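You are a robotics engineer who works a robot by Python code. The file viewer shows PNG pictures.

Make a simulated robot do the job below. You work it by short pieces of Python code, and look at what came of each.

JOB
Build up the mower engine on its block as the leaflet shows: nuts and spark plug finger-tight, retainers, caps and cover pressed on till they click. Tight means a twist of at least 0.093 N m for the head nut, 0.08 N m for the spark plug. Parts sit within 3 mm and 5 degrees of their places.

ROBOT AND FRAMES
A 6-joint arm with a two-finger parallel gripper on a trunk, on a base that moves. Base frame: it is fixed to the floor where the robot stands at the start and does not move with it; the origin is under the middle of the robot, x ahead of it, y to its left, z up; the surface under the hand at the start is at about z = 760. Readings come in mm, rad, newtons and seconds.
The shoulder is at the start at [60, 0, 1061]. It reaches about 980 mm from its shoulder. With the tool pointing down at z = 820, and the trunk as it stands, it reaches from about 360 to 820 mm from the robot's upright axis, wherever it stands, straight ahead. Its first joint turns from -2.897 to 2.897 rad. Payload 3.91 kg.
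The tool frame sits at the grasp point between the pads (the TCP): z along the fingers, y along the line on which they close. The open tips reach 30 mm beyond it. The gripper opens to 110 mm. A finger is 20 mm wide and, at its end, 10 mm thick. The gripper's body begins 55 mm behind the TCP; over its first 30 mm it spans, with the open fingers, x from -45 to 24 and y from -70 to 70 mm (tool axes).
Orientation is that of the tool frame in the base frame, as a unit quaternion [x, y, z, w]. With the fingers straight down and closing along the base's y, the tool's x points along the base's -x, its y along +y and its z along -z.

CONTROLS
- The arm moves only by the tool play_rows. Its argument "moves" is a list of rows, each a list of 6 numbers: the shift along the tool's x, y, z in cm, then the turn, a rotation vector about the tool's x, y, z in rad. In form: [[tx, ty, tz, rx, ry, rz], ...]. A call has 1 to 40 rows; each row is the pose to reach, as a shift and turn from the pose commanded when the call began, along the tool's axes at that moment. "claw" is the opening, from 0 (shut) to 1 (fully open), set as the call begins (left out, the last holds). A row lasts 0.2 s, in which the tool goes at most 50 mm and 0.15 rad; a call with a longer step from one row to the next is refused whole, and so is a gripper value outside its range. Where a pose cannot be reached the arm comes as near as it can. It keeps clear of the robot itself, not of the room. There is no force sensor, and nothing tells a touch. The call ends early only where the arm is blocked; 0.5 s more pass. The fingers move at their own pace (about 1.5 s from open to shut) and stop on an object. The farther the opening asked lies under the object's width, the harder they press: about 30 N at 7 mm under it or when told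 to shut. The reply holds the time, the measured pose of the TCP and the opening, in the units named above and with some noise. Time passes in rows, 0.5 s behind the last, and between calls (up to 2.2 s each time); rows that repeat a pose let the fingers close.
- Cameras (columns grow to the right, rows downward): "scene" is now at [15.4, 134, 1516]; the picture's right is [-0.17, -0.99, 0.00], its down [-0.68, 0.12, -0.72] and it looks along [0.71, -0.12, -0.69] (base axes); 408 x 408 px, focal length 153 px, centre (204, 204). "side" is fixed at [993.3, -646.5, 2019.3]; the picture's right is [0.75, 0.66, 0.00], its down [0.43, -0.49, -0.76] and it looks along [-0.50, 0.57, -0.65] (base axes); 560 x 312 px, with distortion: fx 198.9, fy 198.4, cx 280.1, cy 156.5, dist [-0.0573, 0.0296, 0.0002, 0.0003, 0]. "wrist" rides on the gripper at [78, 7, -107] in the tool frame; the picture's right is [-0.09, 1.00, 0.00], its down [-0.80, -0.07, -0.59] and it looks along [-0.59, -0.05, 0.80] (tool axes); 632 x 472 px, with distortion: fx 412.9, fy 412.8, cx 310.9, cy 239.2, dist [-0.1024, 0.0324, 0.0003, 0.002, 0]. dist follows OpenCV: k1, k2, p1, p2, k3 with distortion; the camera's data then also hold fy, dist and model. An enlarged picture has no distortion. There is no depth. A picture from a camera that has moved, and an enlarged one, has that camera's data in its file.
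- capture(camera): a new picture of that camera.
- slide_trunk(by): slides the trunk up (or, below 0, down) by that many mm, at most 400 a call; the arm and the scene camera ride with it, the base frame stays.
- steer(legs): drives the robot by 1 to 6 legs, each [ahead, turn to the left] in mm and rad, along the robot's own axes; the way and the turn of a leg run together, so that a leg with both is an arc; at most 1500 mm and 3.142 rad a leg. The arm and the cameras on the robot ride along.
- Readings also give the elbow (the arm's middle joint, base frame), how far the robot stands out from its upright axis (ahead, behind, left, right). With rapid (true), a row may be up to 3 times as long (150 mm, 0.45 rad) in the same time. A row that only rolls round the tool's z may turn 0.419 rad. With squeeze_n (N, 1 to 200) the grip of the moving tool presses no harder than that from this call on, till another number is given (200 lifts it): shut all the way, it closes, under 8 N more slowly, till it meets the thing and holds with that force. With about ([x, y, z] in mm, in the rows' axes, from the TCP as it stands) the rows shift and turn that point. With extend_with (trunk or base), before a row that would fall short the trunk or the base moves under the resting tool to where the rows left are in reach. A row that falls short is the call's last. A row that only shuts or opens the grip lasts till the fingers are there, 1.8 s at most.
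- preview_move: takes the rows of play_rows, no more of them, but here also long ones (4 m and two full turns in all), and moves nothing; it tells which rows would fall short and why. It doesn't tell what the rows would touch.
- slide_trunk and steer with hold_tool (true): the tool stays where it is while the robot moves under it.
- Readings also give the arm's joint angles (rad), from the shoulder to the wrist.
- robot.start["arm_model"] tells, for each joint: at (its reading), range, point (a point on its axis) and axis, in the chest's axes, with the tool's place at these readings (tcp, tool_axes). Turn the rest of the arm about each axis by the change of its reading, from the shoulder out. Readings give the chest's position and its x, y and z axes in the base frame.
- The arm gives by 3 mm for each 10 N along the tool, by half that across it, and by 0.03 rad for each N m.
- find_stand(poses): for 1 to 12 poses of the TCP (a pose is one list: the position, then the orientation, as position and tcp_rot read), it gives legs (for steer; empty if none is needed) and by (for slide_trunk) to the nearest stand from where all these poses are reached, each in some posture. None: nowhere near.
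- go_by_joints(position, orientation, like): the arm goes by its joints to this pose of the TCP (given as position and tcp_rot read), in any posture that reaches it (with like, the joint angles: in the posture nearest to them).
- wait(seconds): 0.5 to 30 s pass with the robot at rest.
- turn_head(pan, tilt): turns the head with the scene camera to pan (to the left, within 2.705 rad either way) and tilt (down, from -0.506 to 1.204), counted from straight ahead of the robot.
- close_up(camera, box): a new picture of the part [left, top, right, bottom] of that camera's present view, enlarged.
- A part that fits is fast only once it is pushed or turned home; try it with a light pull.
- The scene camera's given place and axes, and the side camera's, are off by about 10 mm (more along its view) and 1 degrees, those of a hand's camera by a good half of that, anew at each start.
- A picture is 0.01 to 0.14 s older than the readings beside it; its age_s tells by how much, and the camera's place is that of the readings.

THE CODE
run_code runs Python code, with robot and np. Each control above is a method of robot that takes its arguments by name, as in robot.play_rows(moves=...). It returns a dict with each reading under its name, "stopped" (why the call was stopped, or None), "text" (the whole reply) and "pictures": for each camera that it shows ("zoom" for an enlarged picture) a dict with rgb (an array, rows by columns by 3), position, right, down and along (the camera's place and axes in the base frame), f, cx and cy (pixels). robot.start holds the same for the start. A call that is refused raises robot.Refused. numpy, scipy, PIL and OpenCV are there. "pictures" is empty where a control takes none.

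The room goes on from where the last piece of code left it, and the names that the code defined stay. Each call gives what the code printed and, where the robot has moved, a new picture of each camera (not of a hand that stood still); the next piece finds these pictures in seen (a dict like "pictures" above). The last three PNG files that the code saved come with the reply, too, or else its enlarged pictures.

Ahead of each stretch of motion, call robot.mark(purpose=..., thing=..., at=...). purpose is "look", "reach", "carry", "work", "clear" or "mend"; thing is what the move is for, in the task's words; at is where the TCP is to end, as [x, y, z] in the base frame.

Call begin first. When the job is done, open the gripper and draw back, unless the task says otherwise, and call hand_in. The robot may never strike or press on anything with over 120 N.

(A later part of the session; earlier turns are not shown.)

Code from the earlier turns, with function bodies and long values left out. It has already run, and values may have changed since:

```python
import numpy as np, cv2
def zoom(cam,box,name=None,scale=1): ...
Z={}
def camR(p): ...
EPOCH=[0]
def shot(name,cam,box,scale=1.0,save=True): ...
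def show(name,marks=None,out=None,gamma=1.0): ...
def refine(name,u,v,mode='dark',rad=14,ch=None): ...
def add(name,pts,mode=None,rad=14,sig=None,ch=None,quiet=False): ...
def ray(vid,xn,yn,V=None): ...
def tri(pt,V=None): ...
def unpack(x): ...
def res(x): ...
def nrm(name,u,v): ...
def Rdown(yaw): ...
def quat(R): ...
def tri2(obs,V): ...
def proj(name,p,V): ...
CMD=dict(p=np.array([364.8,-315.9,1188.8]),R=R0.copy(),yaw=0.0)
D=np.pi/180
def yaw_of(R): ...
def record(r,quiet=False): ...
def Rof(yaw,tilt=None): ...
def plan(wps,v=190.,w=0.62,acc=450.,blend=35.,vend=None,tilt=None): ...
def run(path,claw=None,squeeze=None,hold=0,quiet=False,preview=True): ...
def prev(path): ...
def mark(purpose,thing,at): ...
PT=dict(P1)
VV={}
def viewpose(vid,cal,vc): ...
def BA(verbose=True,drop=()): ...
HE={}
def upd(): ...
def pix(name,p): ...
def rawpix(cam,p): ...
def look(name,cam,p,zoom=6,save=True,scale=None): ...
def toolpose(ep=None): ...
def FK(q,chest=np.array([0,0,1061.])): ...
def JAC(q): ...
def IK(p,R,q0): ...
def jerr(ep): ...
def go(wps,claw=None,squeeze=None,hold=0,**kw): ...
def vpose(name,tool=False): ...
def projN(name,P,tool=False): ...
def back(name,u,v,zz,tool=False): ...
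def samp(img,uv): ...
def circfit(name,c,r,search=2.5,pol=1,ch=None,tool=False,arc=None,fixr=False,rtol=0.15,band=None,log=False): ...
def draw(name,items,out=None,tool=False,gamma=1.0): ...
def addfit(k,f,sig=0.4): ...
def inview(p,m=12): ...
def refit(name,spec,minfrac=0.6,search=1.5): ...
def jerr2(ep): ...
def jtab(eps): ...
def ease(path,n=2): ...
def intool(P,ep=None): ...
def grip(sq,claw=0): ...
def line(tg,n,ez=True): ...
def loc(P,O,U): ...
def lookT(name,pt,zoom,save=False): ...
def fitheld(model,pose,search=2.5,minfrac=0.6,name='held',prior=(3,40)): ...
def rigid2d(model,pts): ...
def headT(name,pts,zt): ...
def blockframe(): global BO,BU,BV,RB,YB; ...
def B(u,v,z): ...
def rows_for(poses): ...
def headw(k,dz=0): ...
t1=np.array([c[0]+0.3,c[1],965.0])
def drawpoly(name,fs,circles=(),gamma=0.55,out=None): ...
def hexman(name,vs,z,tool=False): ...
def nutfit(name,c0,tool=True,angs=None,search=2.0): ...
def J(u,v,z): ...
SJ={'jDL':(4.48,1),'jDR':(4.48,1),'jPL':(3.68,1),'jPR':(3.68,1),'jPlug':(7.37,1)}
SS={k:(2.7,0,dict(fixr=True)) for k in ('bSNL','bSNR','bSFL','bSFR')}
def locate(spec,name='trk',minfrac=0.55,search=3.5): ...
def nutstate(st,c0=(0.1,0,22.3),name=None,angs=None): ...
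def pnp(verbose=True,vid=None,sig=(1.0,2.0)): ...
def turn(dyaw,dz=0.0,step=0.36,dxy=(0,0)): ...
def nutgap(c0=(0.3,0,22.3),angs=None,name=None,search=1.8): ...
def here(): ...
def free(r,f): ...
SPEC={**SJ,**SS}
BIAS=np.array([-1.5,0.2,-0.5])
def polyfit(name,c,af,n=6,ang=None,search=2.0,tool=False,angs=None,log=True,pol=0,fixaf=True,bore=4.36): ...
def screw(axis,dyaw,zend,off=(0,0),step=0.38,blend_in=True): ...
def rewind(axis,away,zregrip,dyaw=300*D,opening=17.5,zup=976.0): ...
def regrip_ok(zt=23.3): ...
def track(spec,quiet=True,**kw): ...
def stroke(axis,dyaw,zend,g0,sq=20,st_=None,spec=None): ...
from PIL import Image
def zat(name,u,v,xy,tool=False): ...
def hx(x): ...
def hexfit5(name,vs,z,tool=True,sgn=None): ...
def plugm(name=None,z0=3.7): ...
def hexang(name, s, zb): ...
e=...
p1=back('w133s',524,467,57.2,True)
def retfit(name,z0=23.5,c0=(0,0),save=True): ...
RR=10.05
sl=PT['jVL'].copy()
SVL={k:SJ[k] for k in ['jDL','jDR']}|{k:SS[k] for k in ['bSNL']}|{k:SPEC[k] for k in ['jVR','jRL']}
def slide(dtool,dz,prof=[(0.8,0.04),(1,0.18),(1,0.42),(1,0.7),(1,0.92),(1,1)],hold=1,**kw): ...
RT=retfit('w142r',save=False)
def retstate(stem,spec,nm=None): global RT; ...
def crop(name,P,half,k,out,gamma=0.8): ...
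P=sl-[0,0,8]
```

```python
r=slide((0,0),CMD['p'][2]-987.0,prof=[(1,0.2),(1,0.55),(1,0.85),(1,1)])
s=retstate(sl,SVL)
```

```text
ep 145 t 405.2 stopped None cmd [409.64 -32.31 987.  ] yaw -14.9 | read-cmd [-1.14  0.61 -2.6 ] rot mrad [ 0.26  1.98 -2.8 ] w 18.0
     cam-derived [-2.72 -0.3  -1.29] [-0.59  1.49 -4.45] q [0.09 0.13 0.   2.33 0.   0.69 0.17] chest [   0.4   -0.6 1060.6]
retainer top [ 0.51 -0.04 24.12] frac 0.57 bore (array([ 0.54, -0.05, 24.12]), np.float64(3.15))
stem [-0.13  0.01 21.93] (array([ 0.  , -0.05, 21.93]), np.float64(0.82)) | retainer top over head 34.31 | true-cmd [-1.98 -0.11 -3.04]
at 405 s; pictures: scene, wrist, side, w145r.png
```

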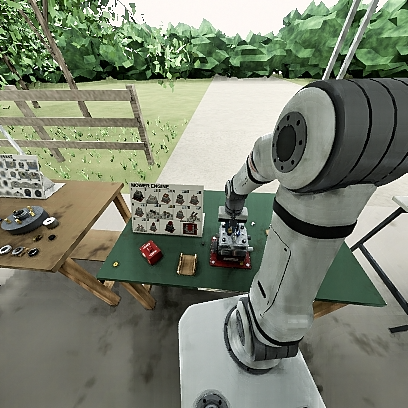

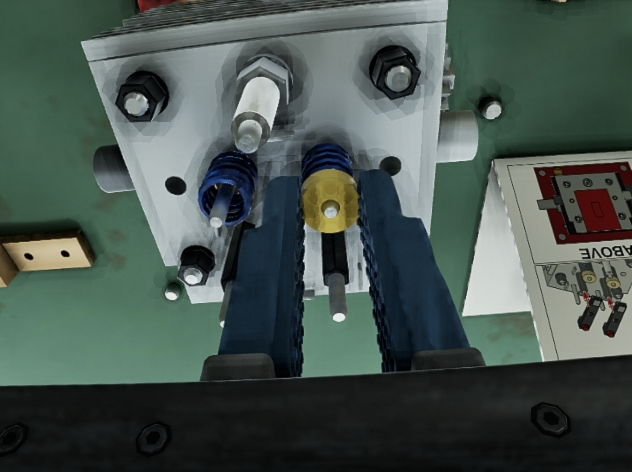

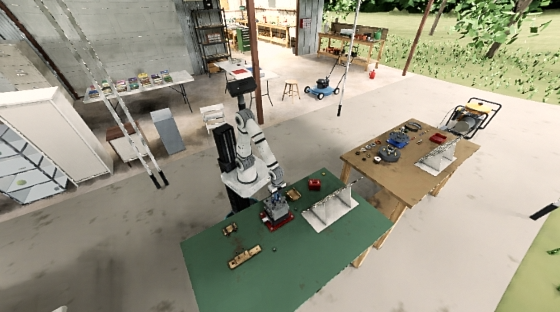

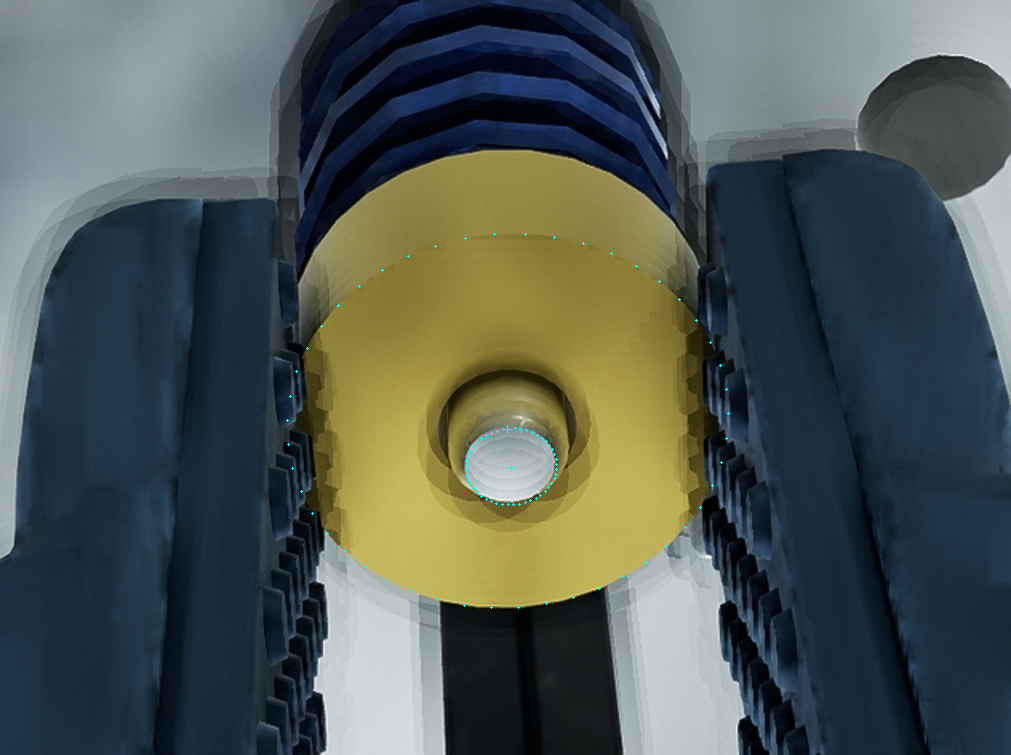

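```python
c=CMD['p'].copy(); tg=PT['ret2']+[0,0,55]-BIAS+[0,0.8,0.5]; y=-14.9*D
pa=[here()]+ease(plan([([c[0],c[1],1036],None),([418,150,1030],y),([tg[0],tg[1],910],y),(tg,y)],blend=[16,60,35],w=0.70,v=230),3)
t_=prev(pa); print(len(pa),t_); assert 'every row' in t_
for p_,y_,t_ in pa[:16]: print(p_.round(0),round(y_/D))
mark('reach','spring retainer',tg)
r=run(pa,claw=26.5,hold=1); upd()
look('w146r','wrist',PT['ret2'],5,save=False)
c0=intool(PT['ret2'])
fo=circfit('w146r',c0,10.05,search=5,pol=-1,tool=True,rtol=0.04); cc=HE['t']+(fo['c']-HE['t'])*RR/fo['r']; print(fo['frac'],cc); draw('w146r',[fo])
```

```text
22 every row is in reach
[410. -32. 987.] -15
[410. -32. 996.] -15
[ 410.  -32. 1022.] -15
[ 411.    5. 1035.] -15
[ 413.   51. 1033.] -15
[ 416.   96. 1032.] -15
[ 418.  141. 1026.] -15
[ 420.  186. 1017.] -15
[ 423.  230. 1005.] -15
[426. 273. 992.] -15
[429. 317. 978.] -15
[431. 360. 965.] -15
[434. 404. 952.] -15
[437. 447. 938.] -15
[440. 490. 924.] -15
[442. 528. 899.] -15
ep 146 t 410.2 stopped None cmd [442.77 537.9  823.83] yaw -14.9 | read-cmd [ 0.83  0.4  -1.93] rot mrad [ 0.26  1.98 -2.8 ] w 26.0
     cam-derived [ 0.92 -0.39 -1.22] [ 0.72 -0.4  -1.95] q [-0.95  1.    0.    1.29  0.    0.85  1.21] chest [   0.4   -0.6 1060.8]
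1.0 [ 2.12 -0.35 53.01]
at 410 s; pictures: scene, wrist, side, w146r.png
```

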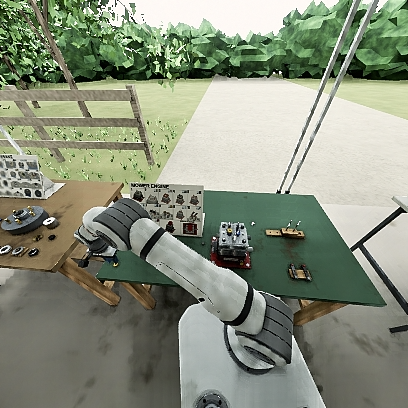

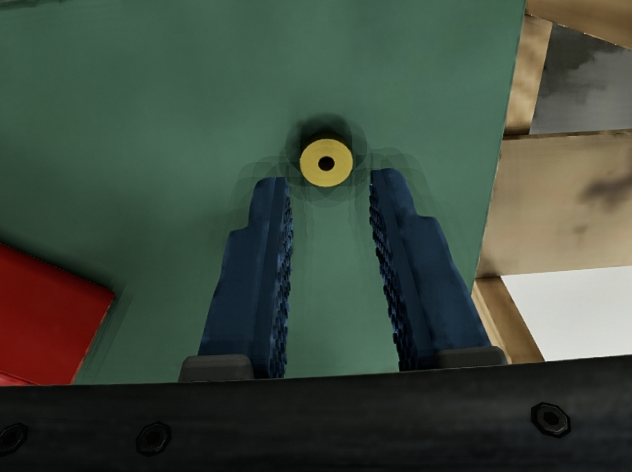

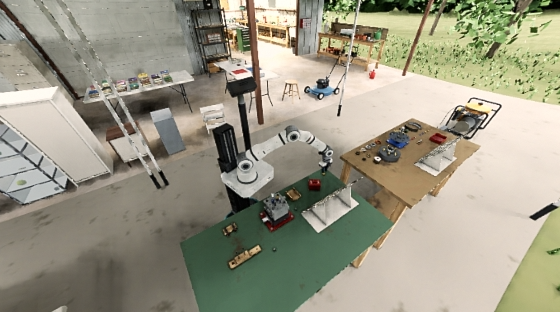

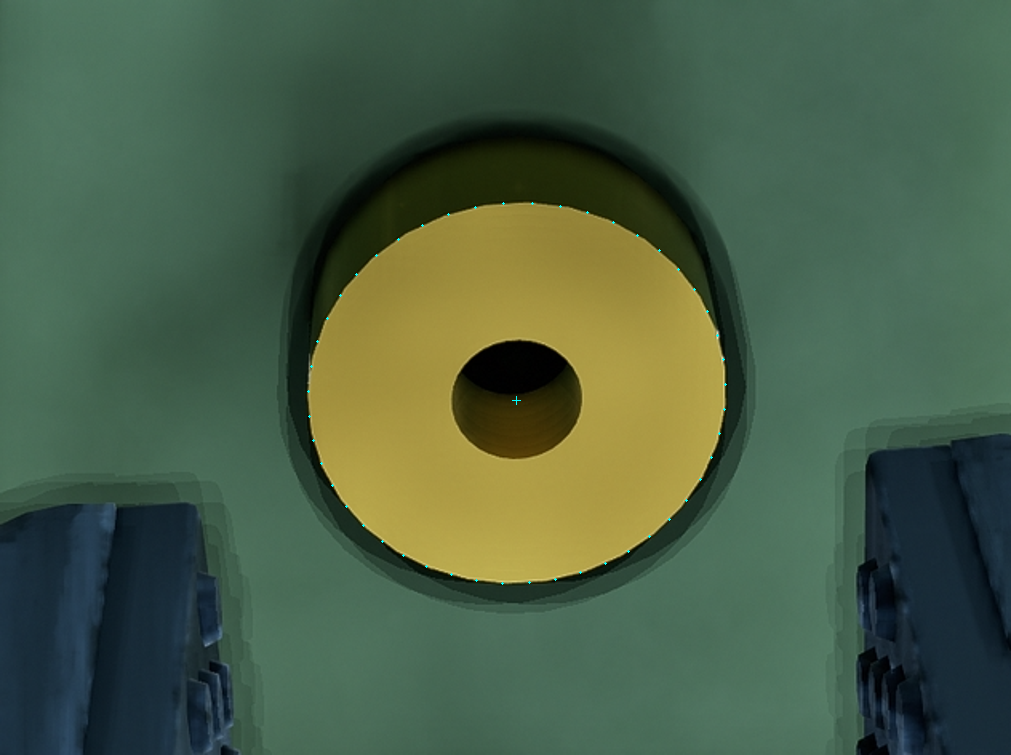

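```python
RR=10.11
tg=CMD['p']+CMD['R']@np.array([1.4,-0.3,30.3])
mark('reach','spring retainer',tg)
r=run(ease(plan([(tg,None)],v=100),2))
r=grip(200); upd()
RT=retfit('w148r',z0=24.5)
assert 17.5<r['width']<20 and abs(RT[0])<2 and 22<RT[2]<26.5
y=-14.9*D; c=CMD['p'].copy(); sr=PT['jVR'].copy()
BE=np.array([-1.6,-0.2,-0.7])
tg=sr+np.array([0,0,RT[2]+8+4.0])-Rdown(y)@np.array([RT[0],RT[1],0])-BE
pa=ease(plan([([c[0],c[1],890],None),([412,130,1032],y),([tg[0],tg[1],1038],y),(tg,y)],blend=[30,60,12],w=0.70,v=220),3)
t_=prev(pa); print(len(pa),t_); assert 'every row' in t_
mark('carry','spring retainer',tg)
r=run(pa,hold=1); upd()
SVR={k:SJ[k] for k in ['jDL','jDR']}|{k:SS[k] for k in ['bSNL']}|{k:SPEC[k] for k in ['jVL','jRR']}
o=locate(SVR,'w149j'); print(intool(sr))
RT=retfit('w149r',z0=RT[2],save=False)
draw('w149r',[(RT,10.11,True),(intool(sr),2.05,True),(intool(sr-[0,0,10]),2.75,True)])
```

```text
ep 147 t 411.4 stopped None cmd [441.34 537.97 793.53] yaw -14.9 | read-cmd [-1.34 -0.17 -0.13] rot mrad [ 0.26  1.98 -2.8 ] w 26.0
     cam-derived [-1.31 -0.28 -0.49] [-0.83  2.46 -4.03] q [-0.95  1.05  0.    1.28  0.    0.81  1.22] chest [   0.5   -0.5 1060.8]
ep 148 t 412.2 stopped None cmd [441.34 537.97 793.53] yaw -14.9 | read-cmd [-1.34 -0.07 -0.13] rot mrad [ 0.26  1.98 -2.8 ] w 19.0
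     cam-derived [-1.39 -0.26 -0.48] [-0.75  2.33 -3.88] q [-0.95  1.05  0.    1.28  0.    0.81  1.22] chest [   0.5   -0.5 1060.8]
retainer top [-1.21 -0.05 25.35] frac 0.74 bore (array([-1.21, -0.05, 25.35]), np.float64(3.15))
23 every row is in reach
ep 149 t 417.1 stopped None cmd [ 398.34  -68.56 1000.07] yaw -14.9 | read-cmd [0.86 0.16 0.23] rot mrad [ 0.26  1.98 -2.8 ] w 19.0
     cam-derived [0.2  0.57 0.61] [-0.5   1.76 -2.84] q [0.2  0.08 0.   2.33 0.   0.73 0.07] chest [   0.5   -0.6 1060.8]
pnp {'jDL': 0.4, 'jDR': 0.9, 'bSNL': 0.7, 'jVL': 1.1, 'jRR': 2.2}
   true-cmd [-1.14 -0.34 -0.12] rot [  1.15   2.38 -14.73]
[-0.83 -0.04 37.92]
retainer top [-1.41 -0.05 25.51] frac 0.76 bore (array([-1.41, -0.05, 25.51]), np.float64(3.16))
at 417 s; pictures: scene, wrist, side, w148r.png, w149j.png, w149r.png
```

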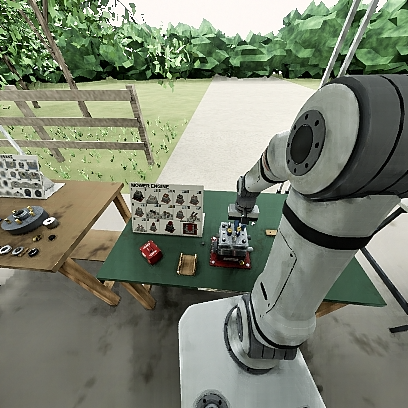

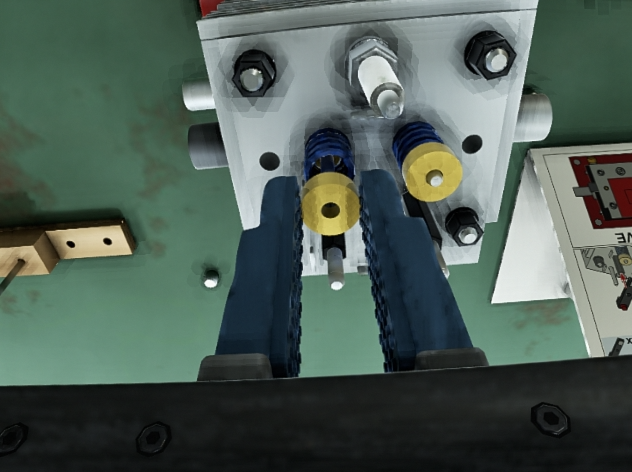

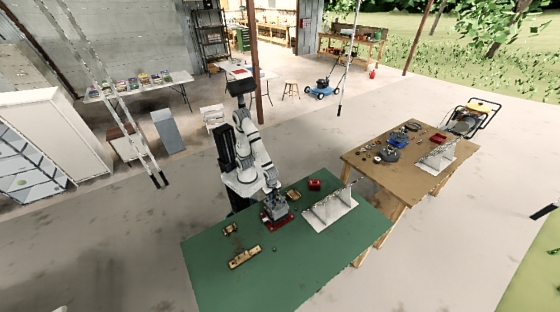

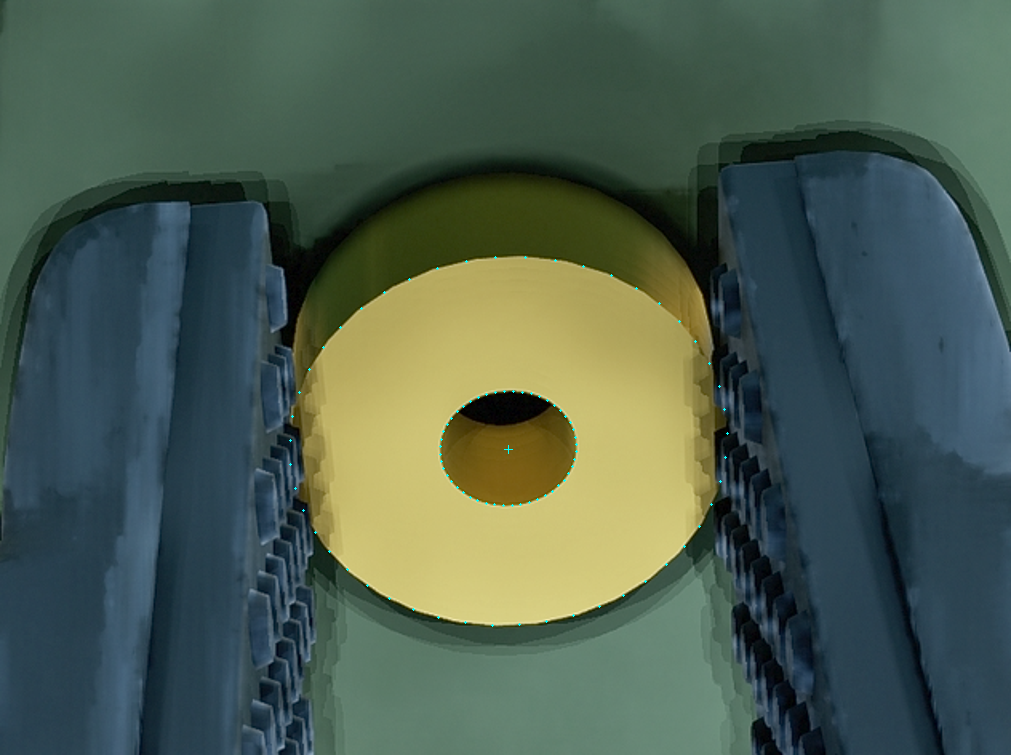

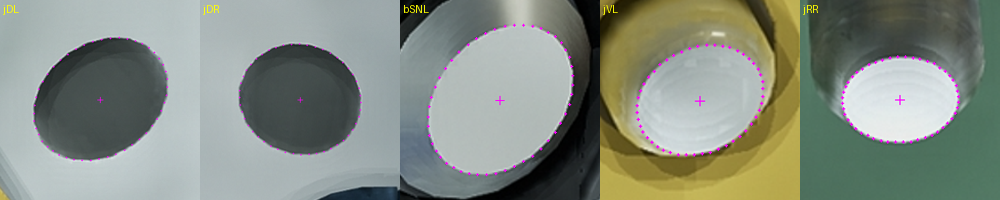

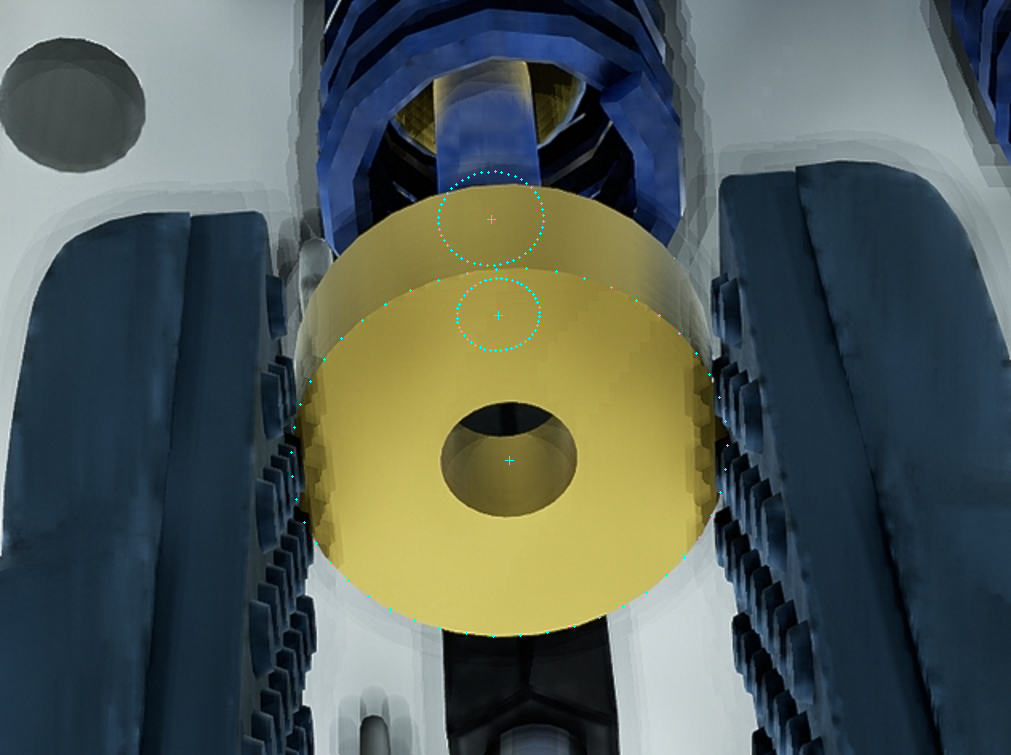

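```python
mark('work','spring retainer',CMD['p']-[0,0,16])
z0=CMD['p'][2]
r=slide((0.4,-0.05),8.0)
s=retstate(sr,SVR)
if s[2]<RT[2]+6.3:
    zh=CMD['p'][2]-(s[2]-(RT[2]-3.0))   # commanded height at which it is just home
    r=slide((0,0),CMD['p'][2]-zh+4.5,prof=[(1,0.1),(1,0.3),(1,0.5),(1,0.7),(1,0.88),(1,1)])
    s=retstate(sr,SVR)
    r=slide((0,0),CMD['p'][2]-(sr[2]+s[2]+3.0),prof=[(1,0.2),(1,0.55),(1,0.85),(1,1)])
    s=retstate(sr,SVR)
```

```text
ep 150 t 418.6 stopped None cmd [397.94 -68.5  992.07] yaw -14.9 | read-cmd [ 0.06 -0.7  -0.37] rot mrad [ 0.26  1.98 -2.8 ] w 19.0
     cam-derived [-0.87 -0.16 -0.95] [ 1.59  1.84 -1.44] q [0.2  0.1  0.   2.34 0.   0.7  0.07] chest [   0.4   -0.6 1060.8]
retainer top [-1.4  -0.05 25.49] frac 0.70 bore (array([-1.4 , -0.05, 25.49]), np.float64(3.16))
stem [-1.56  0.   29.13] (array([-2.47, -0.23, 29.13]), np.float64(0.28)) | retainer top over head 40.14 | true-cmd [-1.48 -0.29 -0.92]
ep 151 t 420.1 stopped None cmd [397.94 -68.5  980.94] yaw -14.9 | read-cmd [-1.14  0.3   3.96] rot mrad [-0.26 -1.98 -0.82] w 19.0
     cam-derived [-0.25 -0.32  4.77] [-1.17 -2.35 -2.3 ] q [0.2  0.12 0.   2.35 0.   0.68 0.07] chest [   0.7   -0.5 1061. ]
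retainer top [-1.49 -0.06 25.62] frac 0.58 bore (array([-1.45, -0.05, 25.62]), np.float64(3.16))
stem [-1.64 -0.06 22.68] (array([-1.52, -0.04, 22.68]), np.float64(0.95)) | retainer top over head 33.56 | true-cmd [-1.62 -0.14  3.77]
ep 152 t 421.2 stopped None cmd [397.94 -68.5  987.7 ] yaw -14.9 | read-cmd [-0.94  0.2  -2.7 ] rot mrad [ 4.75  5.43 -0.82] w 19.0
     cam-derived [-1.03 -1.19 -2.23] [ 3.88  3.1  -2.54] q [0.2  0.11 0.   2.35 0.   0.69 0.06] chest [   0.3    0.9 1059.9]
retainer top [-1.37 -0.05 25.45] frac 0.56 bore (array([-1.31, -0.04, 25.45]), np.float64(3.16))
stem [-1.54 -0.   22.63] (array([-1.43, -0.03, 22.63]), np.float64(0.85)) | retainer top over head 33.67 | true-cmd [-1.43 -0.32 -3.04]
at 421 s; pictures: scene, wrist, side, w150r.png, w151r.png, w152r.png
```

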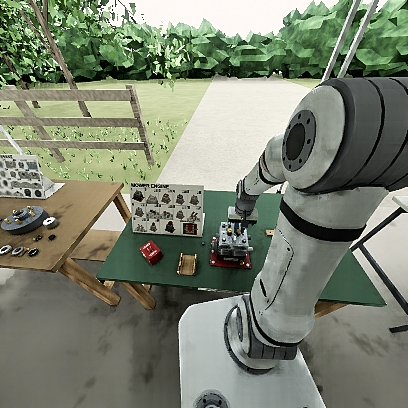

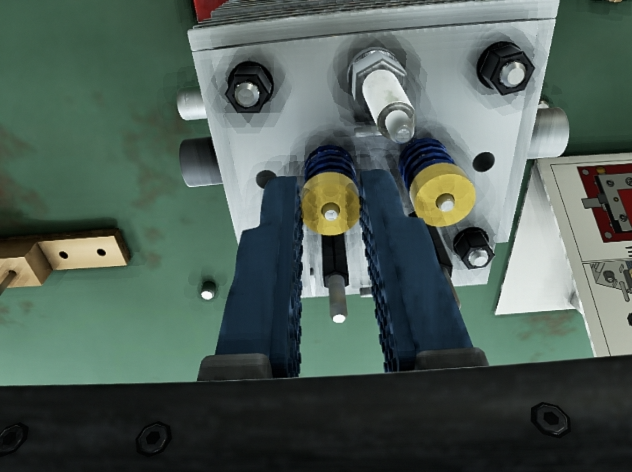

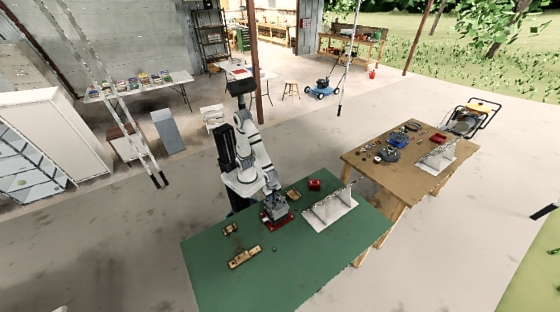

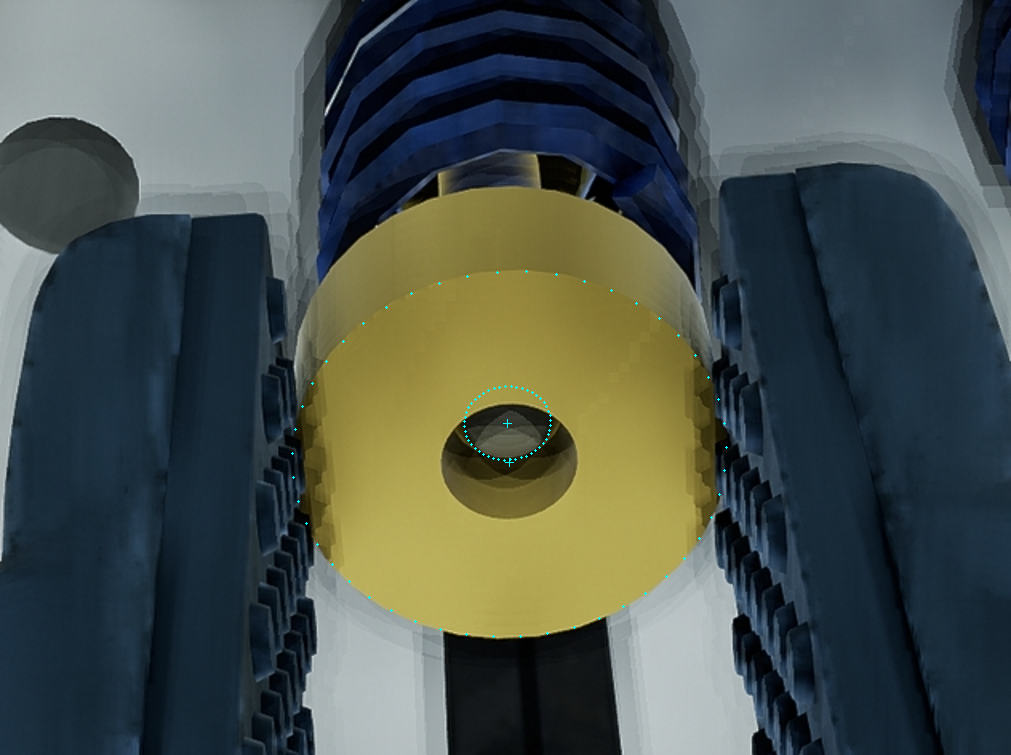

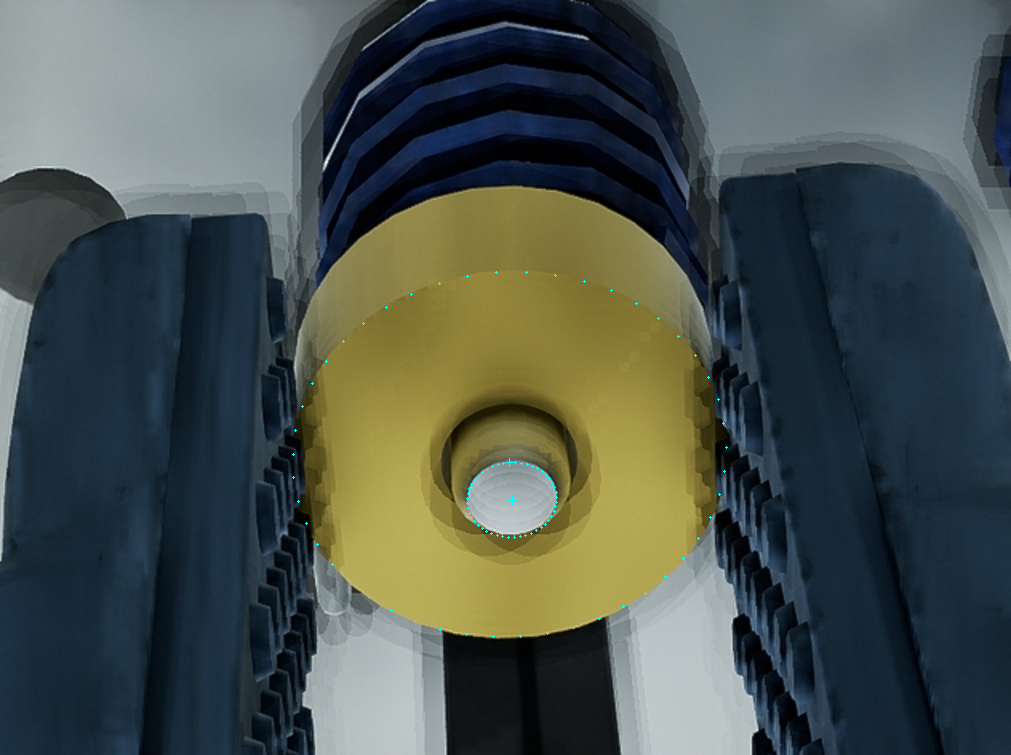

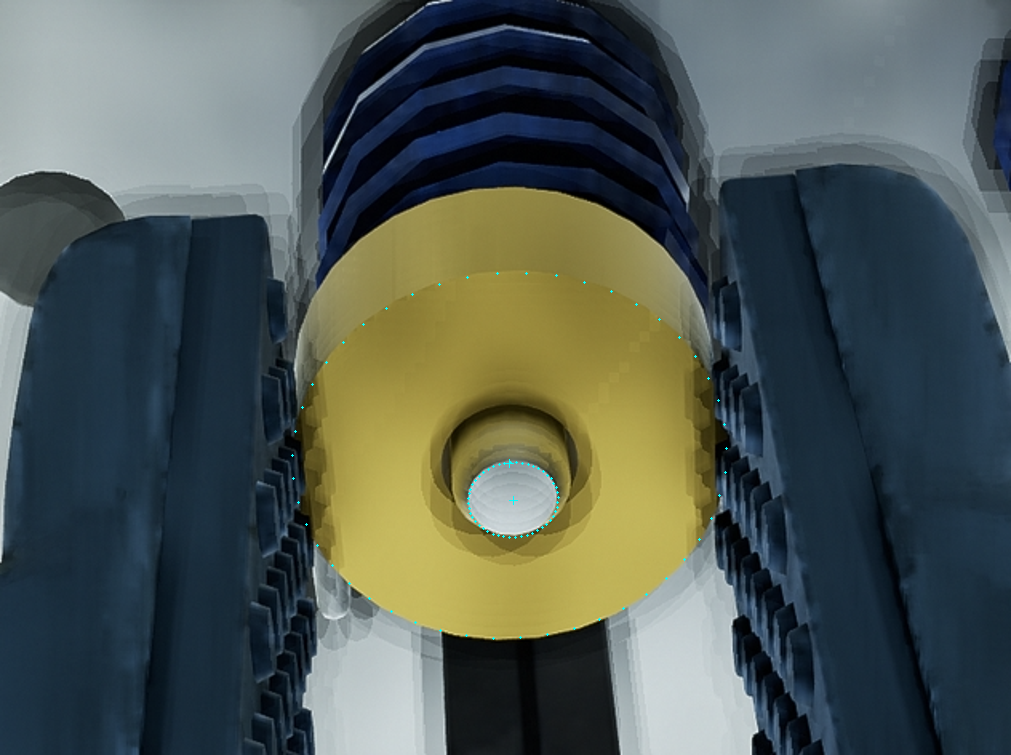

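```python
look('d152','side',[460,-420,840],6,save=False); upd()
crop('d152',[459,-418,840],55,8,'a.png')
u0,v0=projN('d152',np.array([459,-418,840.]),False); print(int(u0-55),int(v0-55))
look('w152r','wrist',[465,-398,830],4); show('w152r',{'r1':tuple(pix('w152r',PT['rod1']))})
print(back('w82p',765,497,795),[k for k in Z if Z[k]['vid'][0]=='scene'][:60])
```

```text
228 96
[ 454.72 -438.66  795.  ] ['s_blk', 's_head', 's_rack', 's_gas', 's_cov', 's_f', 's1', 's7', 's18g', 's20r', 's27', 's29', 's33', 's34', 's35', 's36l', 's66', 's96n', 's110p', 's137r', 's137l', 's144']
at 421 s; pictures: a.png, w152r.png
```

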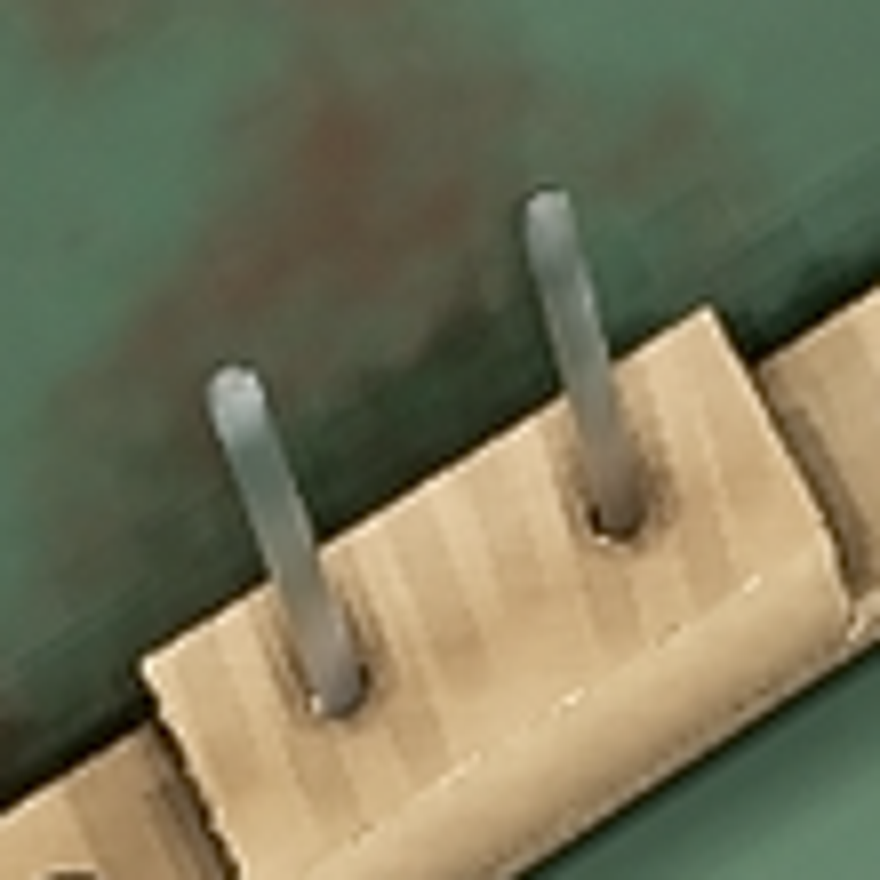

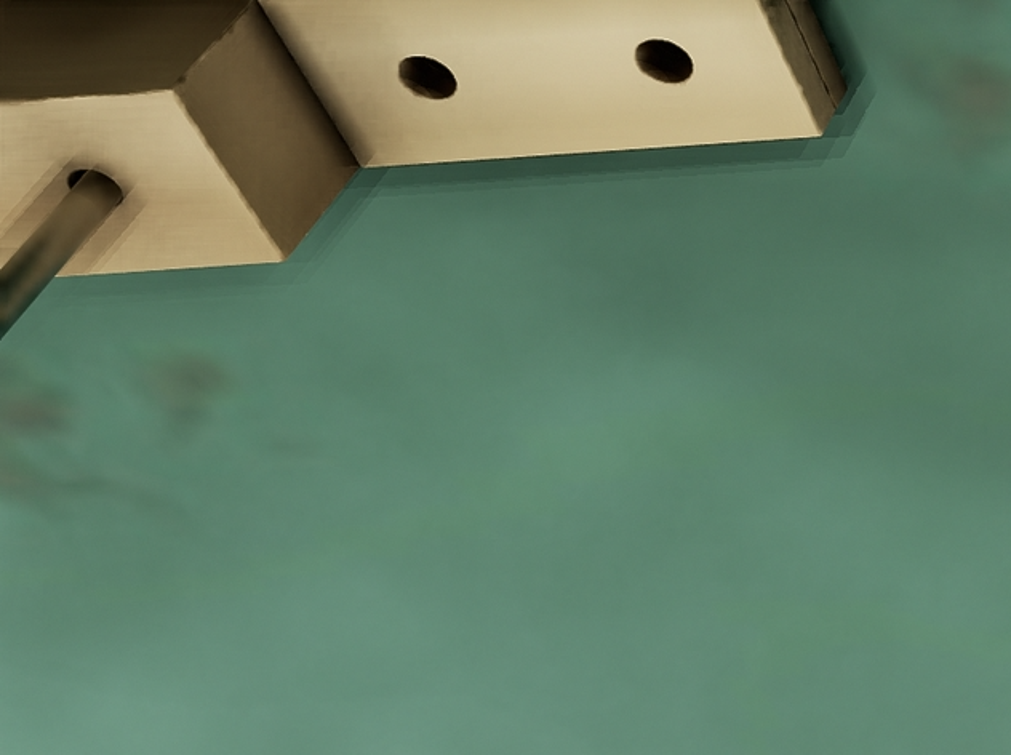

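```python
sc=Z['d152']['scale']
def dp(u,v): return ((228+u/8)*sc,(96+v/8)*sc)
for k,t_,b_ in [('rod1',(549,210),(617,520)),('rod2',(235,392),(340,692))]:
    print(k,PT[k],'top',back('d152',*dp(*t_),PT[k][2]),'foot',back('d152',*dp(*b_),795))
print(back('w152r',95,187,795))
show('s_rack')
```

```text
rod1 [ 465.4  -398.32  883.62] top [ 466.43 -398.37  883.62] foot [ 463.52 -400.27  795.  ]
rod2 [ 453.11 -438.14  883.16] top [ 453.99 -438.6   883.16] foot [ 452.81 -438.36  795.  ]
[ 458.51 -398.48  795.  ]
at 421 s; pictures: s_rack.png
```

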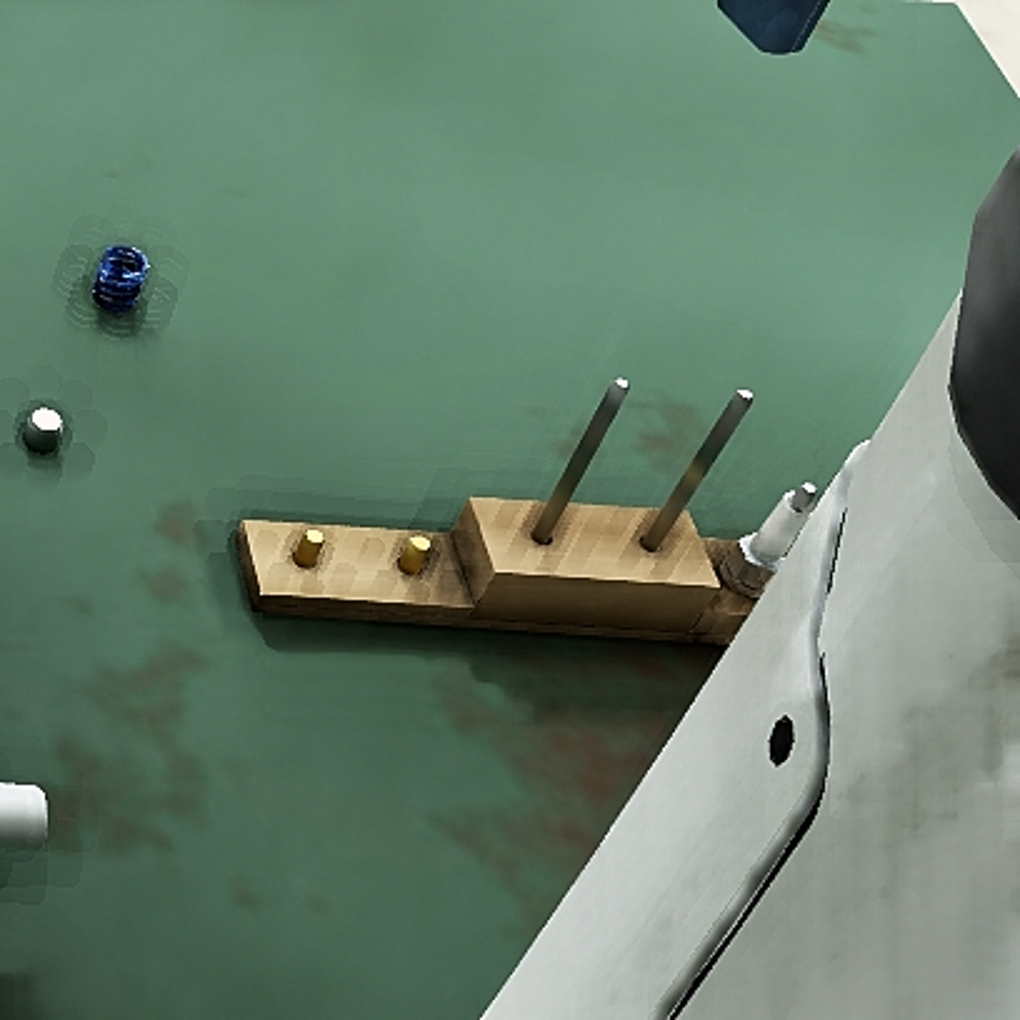

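```python
c=CMD['p'].copy(); tg=np.array([465.0,-399.3,928])-BIAS; y=-14.9*D
pa=[here()]+ease(plan([([c[0],c[1],1036],None),([425,-190,1030],y),([tg[0],tg[1],965],y),(tg,y)],blend=[16,50,18],w=0.70,v=220),3)
t_=prev(pa); print(len(pa),t_); assert 'every row' in t_
mark('reach','pushrod',tg)
r=run(pa,claw=26,hold=1); upd()
lookT('w153r',[0,0,80],3.0,True); lookT('w153t',[0,0,45],6,True); lookT('w153f',[0,0,133],6,True)
```

```text
16 every row is in reach
ep 153 t 425.0 stopped None cmd [ 466.5 -399.5  928.5] yaw -14.9 | read-cmd [-0.3 -1.2  0.2] rot mrad [-0.26 -1.98 -2.8 ] w 25.9
     cam-derived [-1.39 -0.45 -0.56] [-0.34 -0.38 -1.24] q [ 0.78  0.65  0.    1.67  0.    0.83 -0.52] chest [   0.1    0.6 1060.1]
at 425 s; pictures: scene, wrist, side, w153r.png, w153t.png, w153f.png
```

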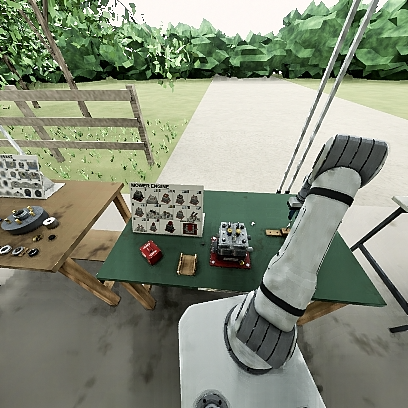

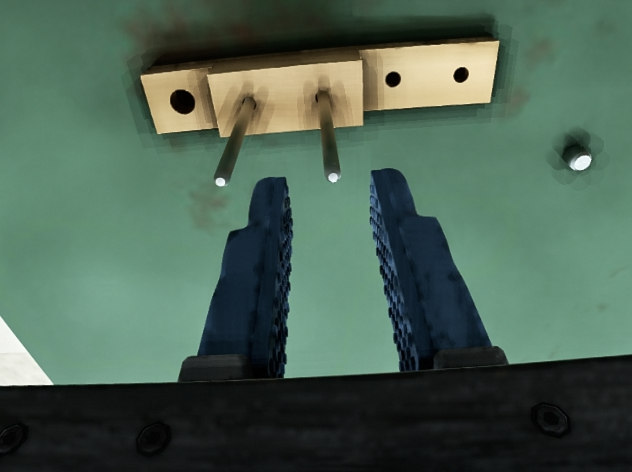

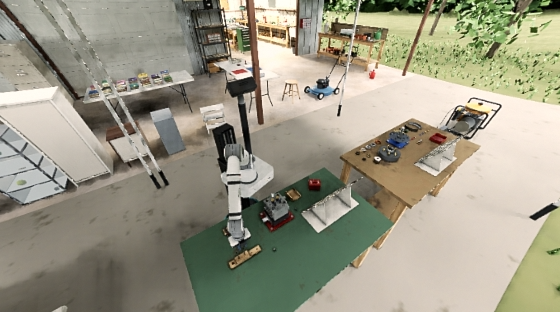

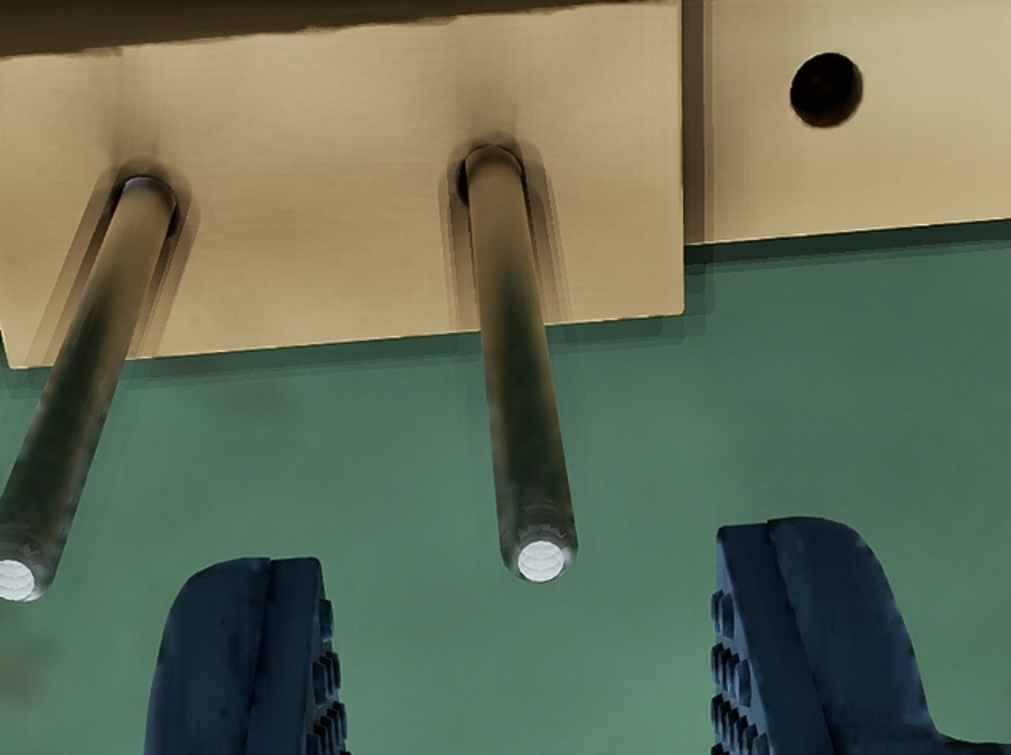

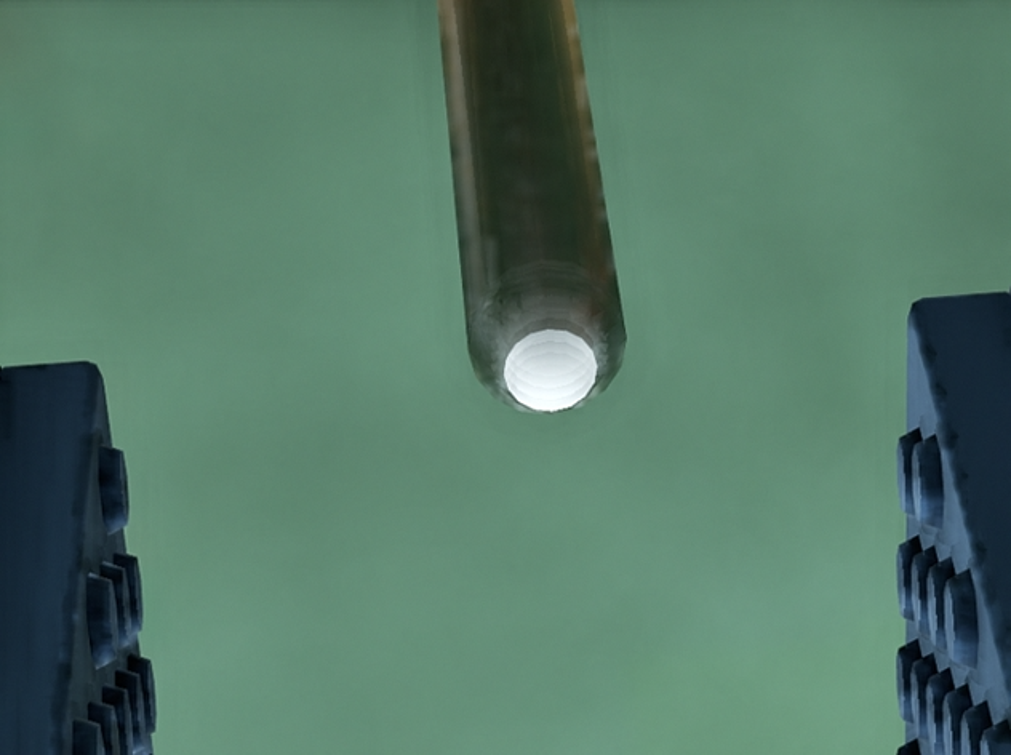

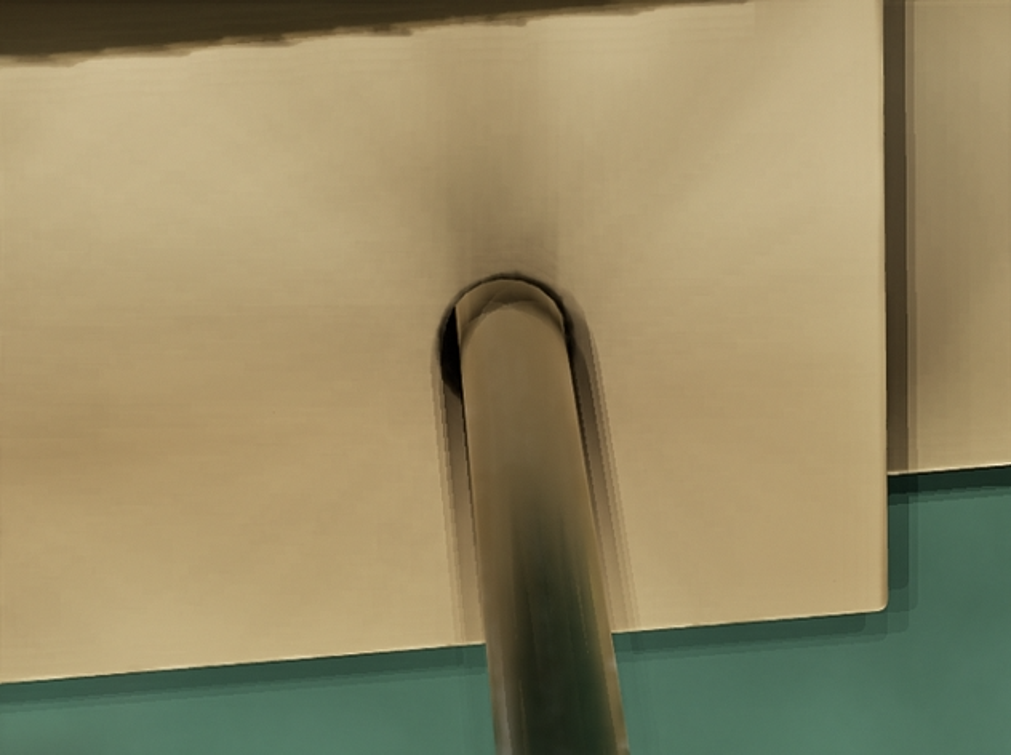

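```python
p2,e=tri2([('w153r',143,208),('w82p',765,497)],VV); print('rod2 hole',p2,e,intool(p2))
p1,e=tri2([('w153f',509,343),('d152',*dp(617,520)),('s_rack',543,538)],VV); print('rod1 hole',p1,e,intool(p1))
print('corner',tri2([('w153r',10,367),('w82p',495,514)],VV))
for z in (132,134,136):
    a=back('w153f',509,343,z,True); b=back('w153r',143,208,z,True); print(z,a,b,np.linalg.norm(a-b), np.linalg.norm(back('w153f',440,350,z,True)-back('w153f',579,337,z,True)))
for z in (42,44,46):
    a=back('w153t',551,370,z,True); print(z,a,back('w153r',10,581,z,True),'dia',np.linalg.norm(back('w153t',467,345,z+2,True)-back('w153t',626,333,z+2,True)))
print(np.linalg.norm(back('w153f',462,360,134,True)-back('w153f',571,350,134,True)))
t1,e=tri2([('w153t',551,370),('d152',*dp(549,210)),('s_rack',621,384)],VV); print(t1,e,intool(t1))
t2,e=tri2([('w153r',10,581),('d152',*dp(235,392)),('s_rack',745,395)],VV); print(t2,e,intool(t2))
```

```text
Traceback (most recent call last):
  File "code162", line 1, in <module>
    p2,e=tri2([('w153r',143,208),('w82p',765,497)],VV); print('rod2 hole',p2,e,intool(p2))
         ~~~~^^^^^^^^^^^^^^^^^^^^^^^^^^^^^^^^^^^^^^^^^
  File "code13", line 5, in tri2
    n=nrm(nm,u,v); o,d=ray(Z[nm]['vid'],n[0],n[1],V); M=np.eye(3)-np.outer(d,d); A+=M; b+=M@o; L.append((M,o))
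                       ~~~^^^^^^^^^^^^^^^^^^^^^^^^^^
  File "code10", line 57, in ray
    v=(V or VIEWS)[vid]; d=v['R']@np.array([xn,yn,1.]); return v['pos'],d/np.linalg.norm(d)
      ~~~~~~~~~~~~^^^^^
KeyError: ('wrist', 153)
at 425 s; pictures: none, as the robot has not moved
```

```python
upd()
p2,e=tri2([('w153r',143,208),('w82p',765,497)],VV); print('rod2 hole',p2,e,intool(p2))
p1,e=tri2([('w153f',509,343),('d152',*dp(617,520)),('s_rack',543,538)],VV); print('rod1 hole',p1,e,intool(p1))
print('corner',tri2([('w153r',10,367),('w82p',495,514)],VV))
for z in (132,134,136):
    a=back('w153f',509,343,z,True); b=back('w153r',143,208,z,True); print(z,a,b,np.linalg.norm(a-b), np.linalg.norm(back('w153f',440,350,z,True)-back('w153f',579,337,z,True)))
for z in (42,44,46):
    a=back('w153t',551,370,z,True); print(z,a,back('w153r',10,581,z,True),'dia',np.linalg.norm(back('w153t',467,345,z+2,True)-back('w153t',626,333,z+2,True)))
print(np.linalg.norm(back('w153f',462,360,134,True)-back('w153f',571,350,134,True)))
t1,e=tri2([('w153t',551,370),('d152',*dp(549,210)),('s_rack',621,384)],VV); print(t1,e,intool(t1))
t2,e=tri2([('w153r',10,581),('d152',*dp(235,392)),('s_rack',745,395)],VV); print(t2,e,intool(t2))
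```

```text
rod2 hole [ 452.09 -437.96  796.81] [0.29, 0.29] [  2.82 -40.05 131.13]
rod1 hole [ 463.19 -399.88  794.89] [0.78, 0.44, 0.51] [  1.94  -0.39 133.05]
corner (array([ 464.35, -461.43,  796.03]), [0.29, 0.29])
132 [  2.6    0.31 132.  ] [  2.65 -39.92 132.  ] 40.236006141864316 8.026533321804566
134 [  1.97   0.32 134.  ] [  2.01 -40.28 134.  ] 40.59904402276258 8.098954417423084
136 [  1.33   0.33 136.  ] [  1.38 -40.63 136.  ] 40.962081903660845 8.171375513041601
42 [ 1.93  1.75 42.  ] [  3.69 -39.21  42.  ] dia 6.064146819876138
44 [ 0.85  1.79 44.  ] [  2.63 -39.8   44.  ] dia 6.154884772892578
46 [-0.23  1.83 46.  ] [  1.58 -40.39  46.  ] dia 6.245622725909019
6.361033963088435
[ 465.71 -398.25  882.49] [0.17, 0.23, 0.23] [-0.12  1.81 45.44]
[ 453.34 -438.53  882.2 ] [0.26, 0.21, 0.22] [  1.43 -40.3   45.75]
at 425 s; pictures: none, as the robot has not moved
```

```python
tg=CMD['p']+CMD['R']@np.array([0.4,0.5,39.5])
mark('reach','pushrod',tg)
r=run(ease(plan([(tg,None)],v=110),2),claw=15)
r=grip(15); toolpose(); upd()
lookT('w155t',[0,0,12],6,True); lookT('w155f',[0,0,92],6,True)
```

```text
ep 154 t 426.3 stopped None cmd [ 466.24 -398.91  889.  ] yaw -14.9 | read-cmd [-0.54  0.21  1.1 ] rot mrad [-0.26 -1.98 -2.8 ] w 14.7
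     cam-derived [-1.48 -0.42  0.33] [-0.9   1.31 -0.19] q [ 0.78  0.71  0.    1.68 -0.    0.75 -0.52] chest [   0.1    0.6 1060.1]
ep 155 t 427.7 stopped None cmd [ 466.24 -398.91  889.  ] yaw -14.9 | read-cmd [-0.44  0.01  1.  ] rot mrad [-1.98  0.26 -2.8 ] w 4.9
     cam-derived [-1.37 -0.59  0.19] [-1.64  2.1  -0.07] q [ 0.78  0.71  0.    1.68 -0.    0.75 -0.51] chest [   0.     0.6 1060.1]
at 428 s; pictures: scene, wrist, side, w155t.png, w155f.png
```

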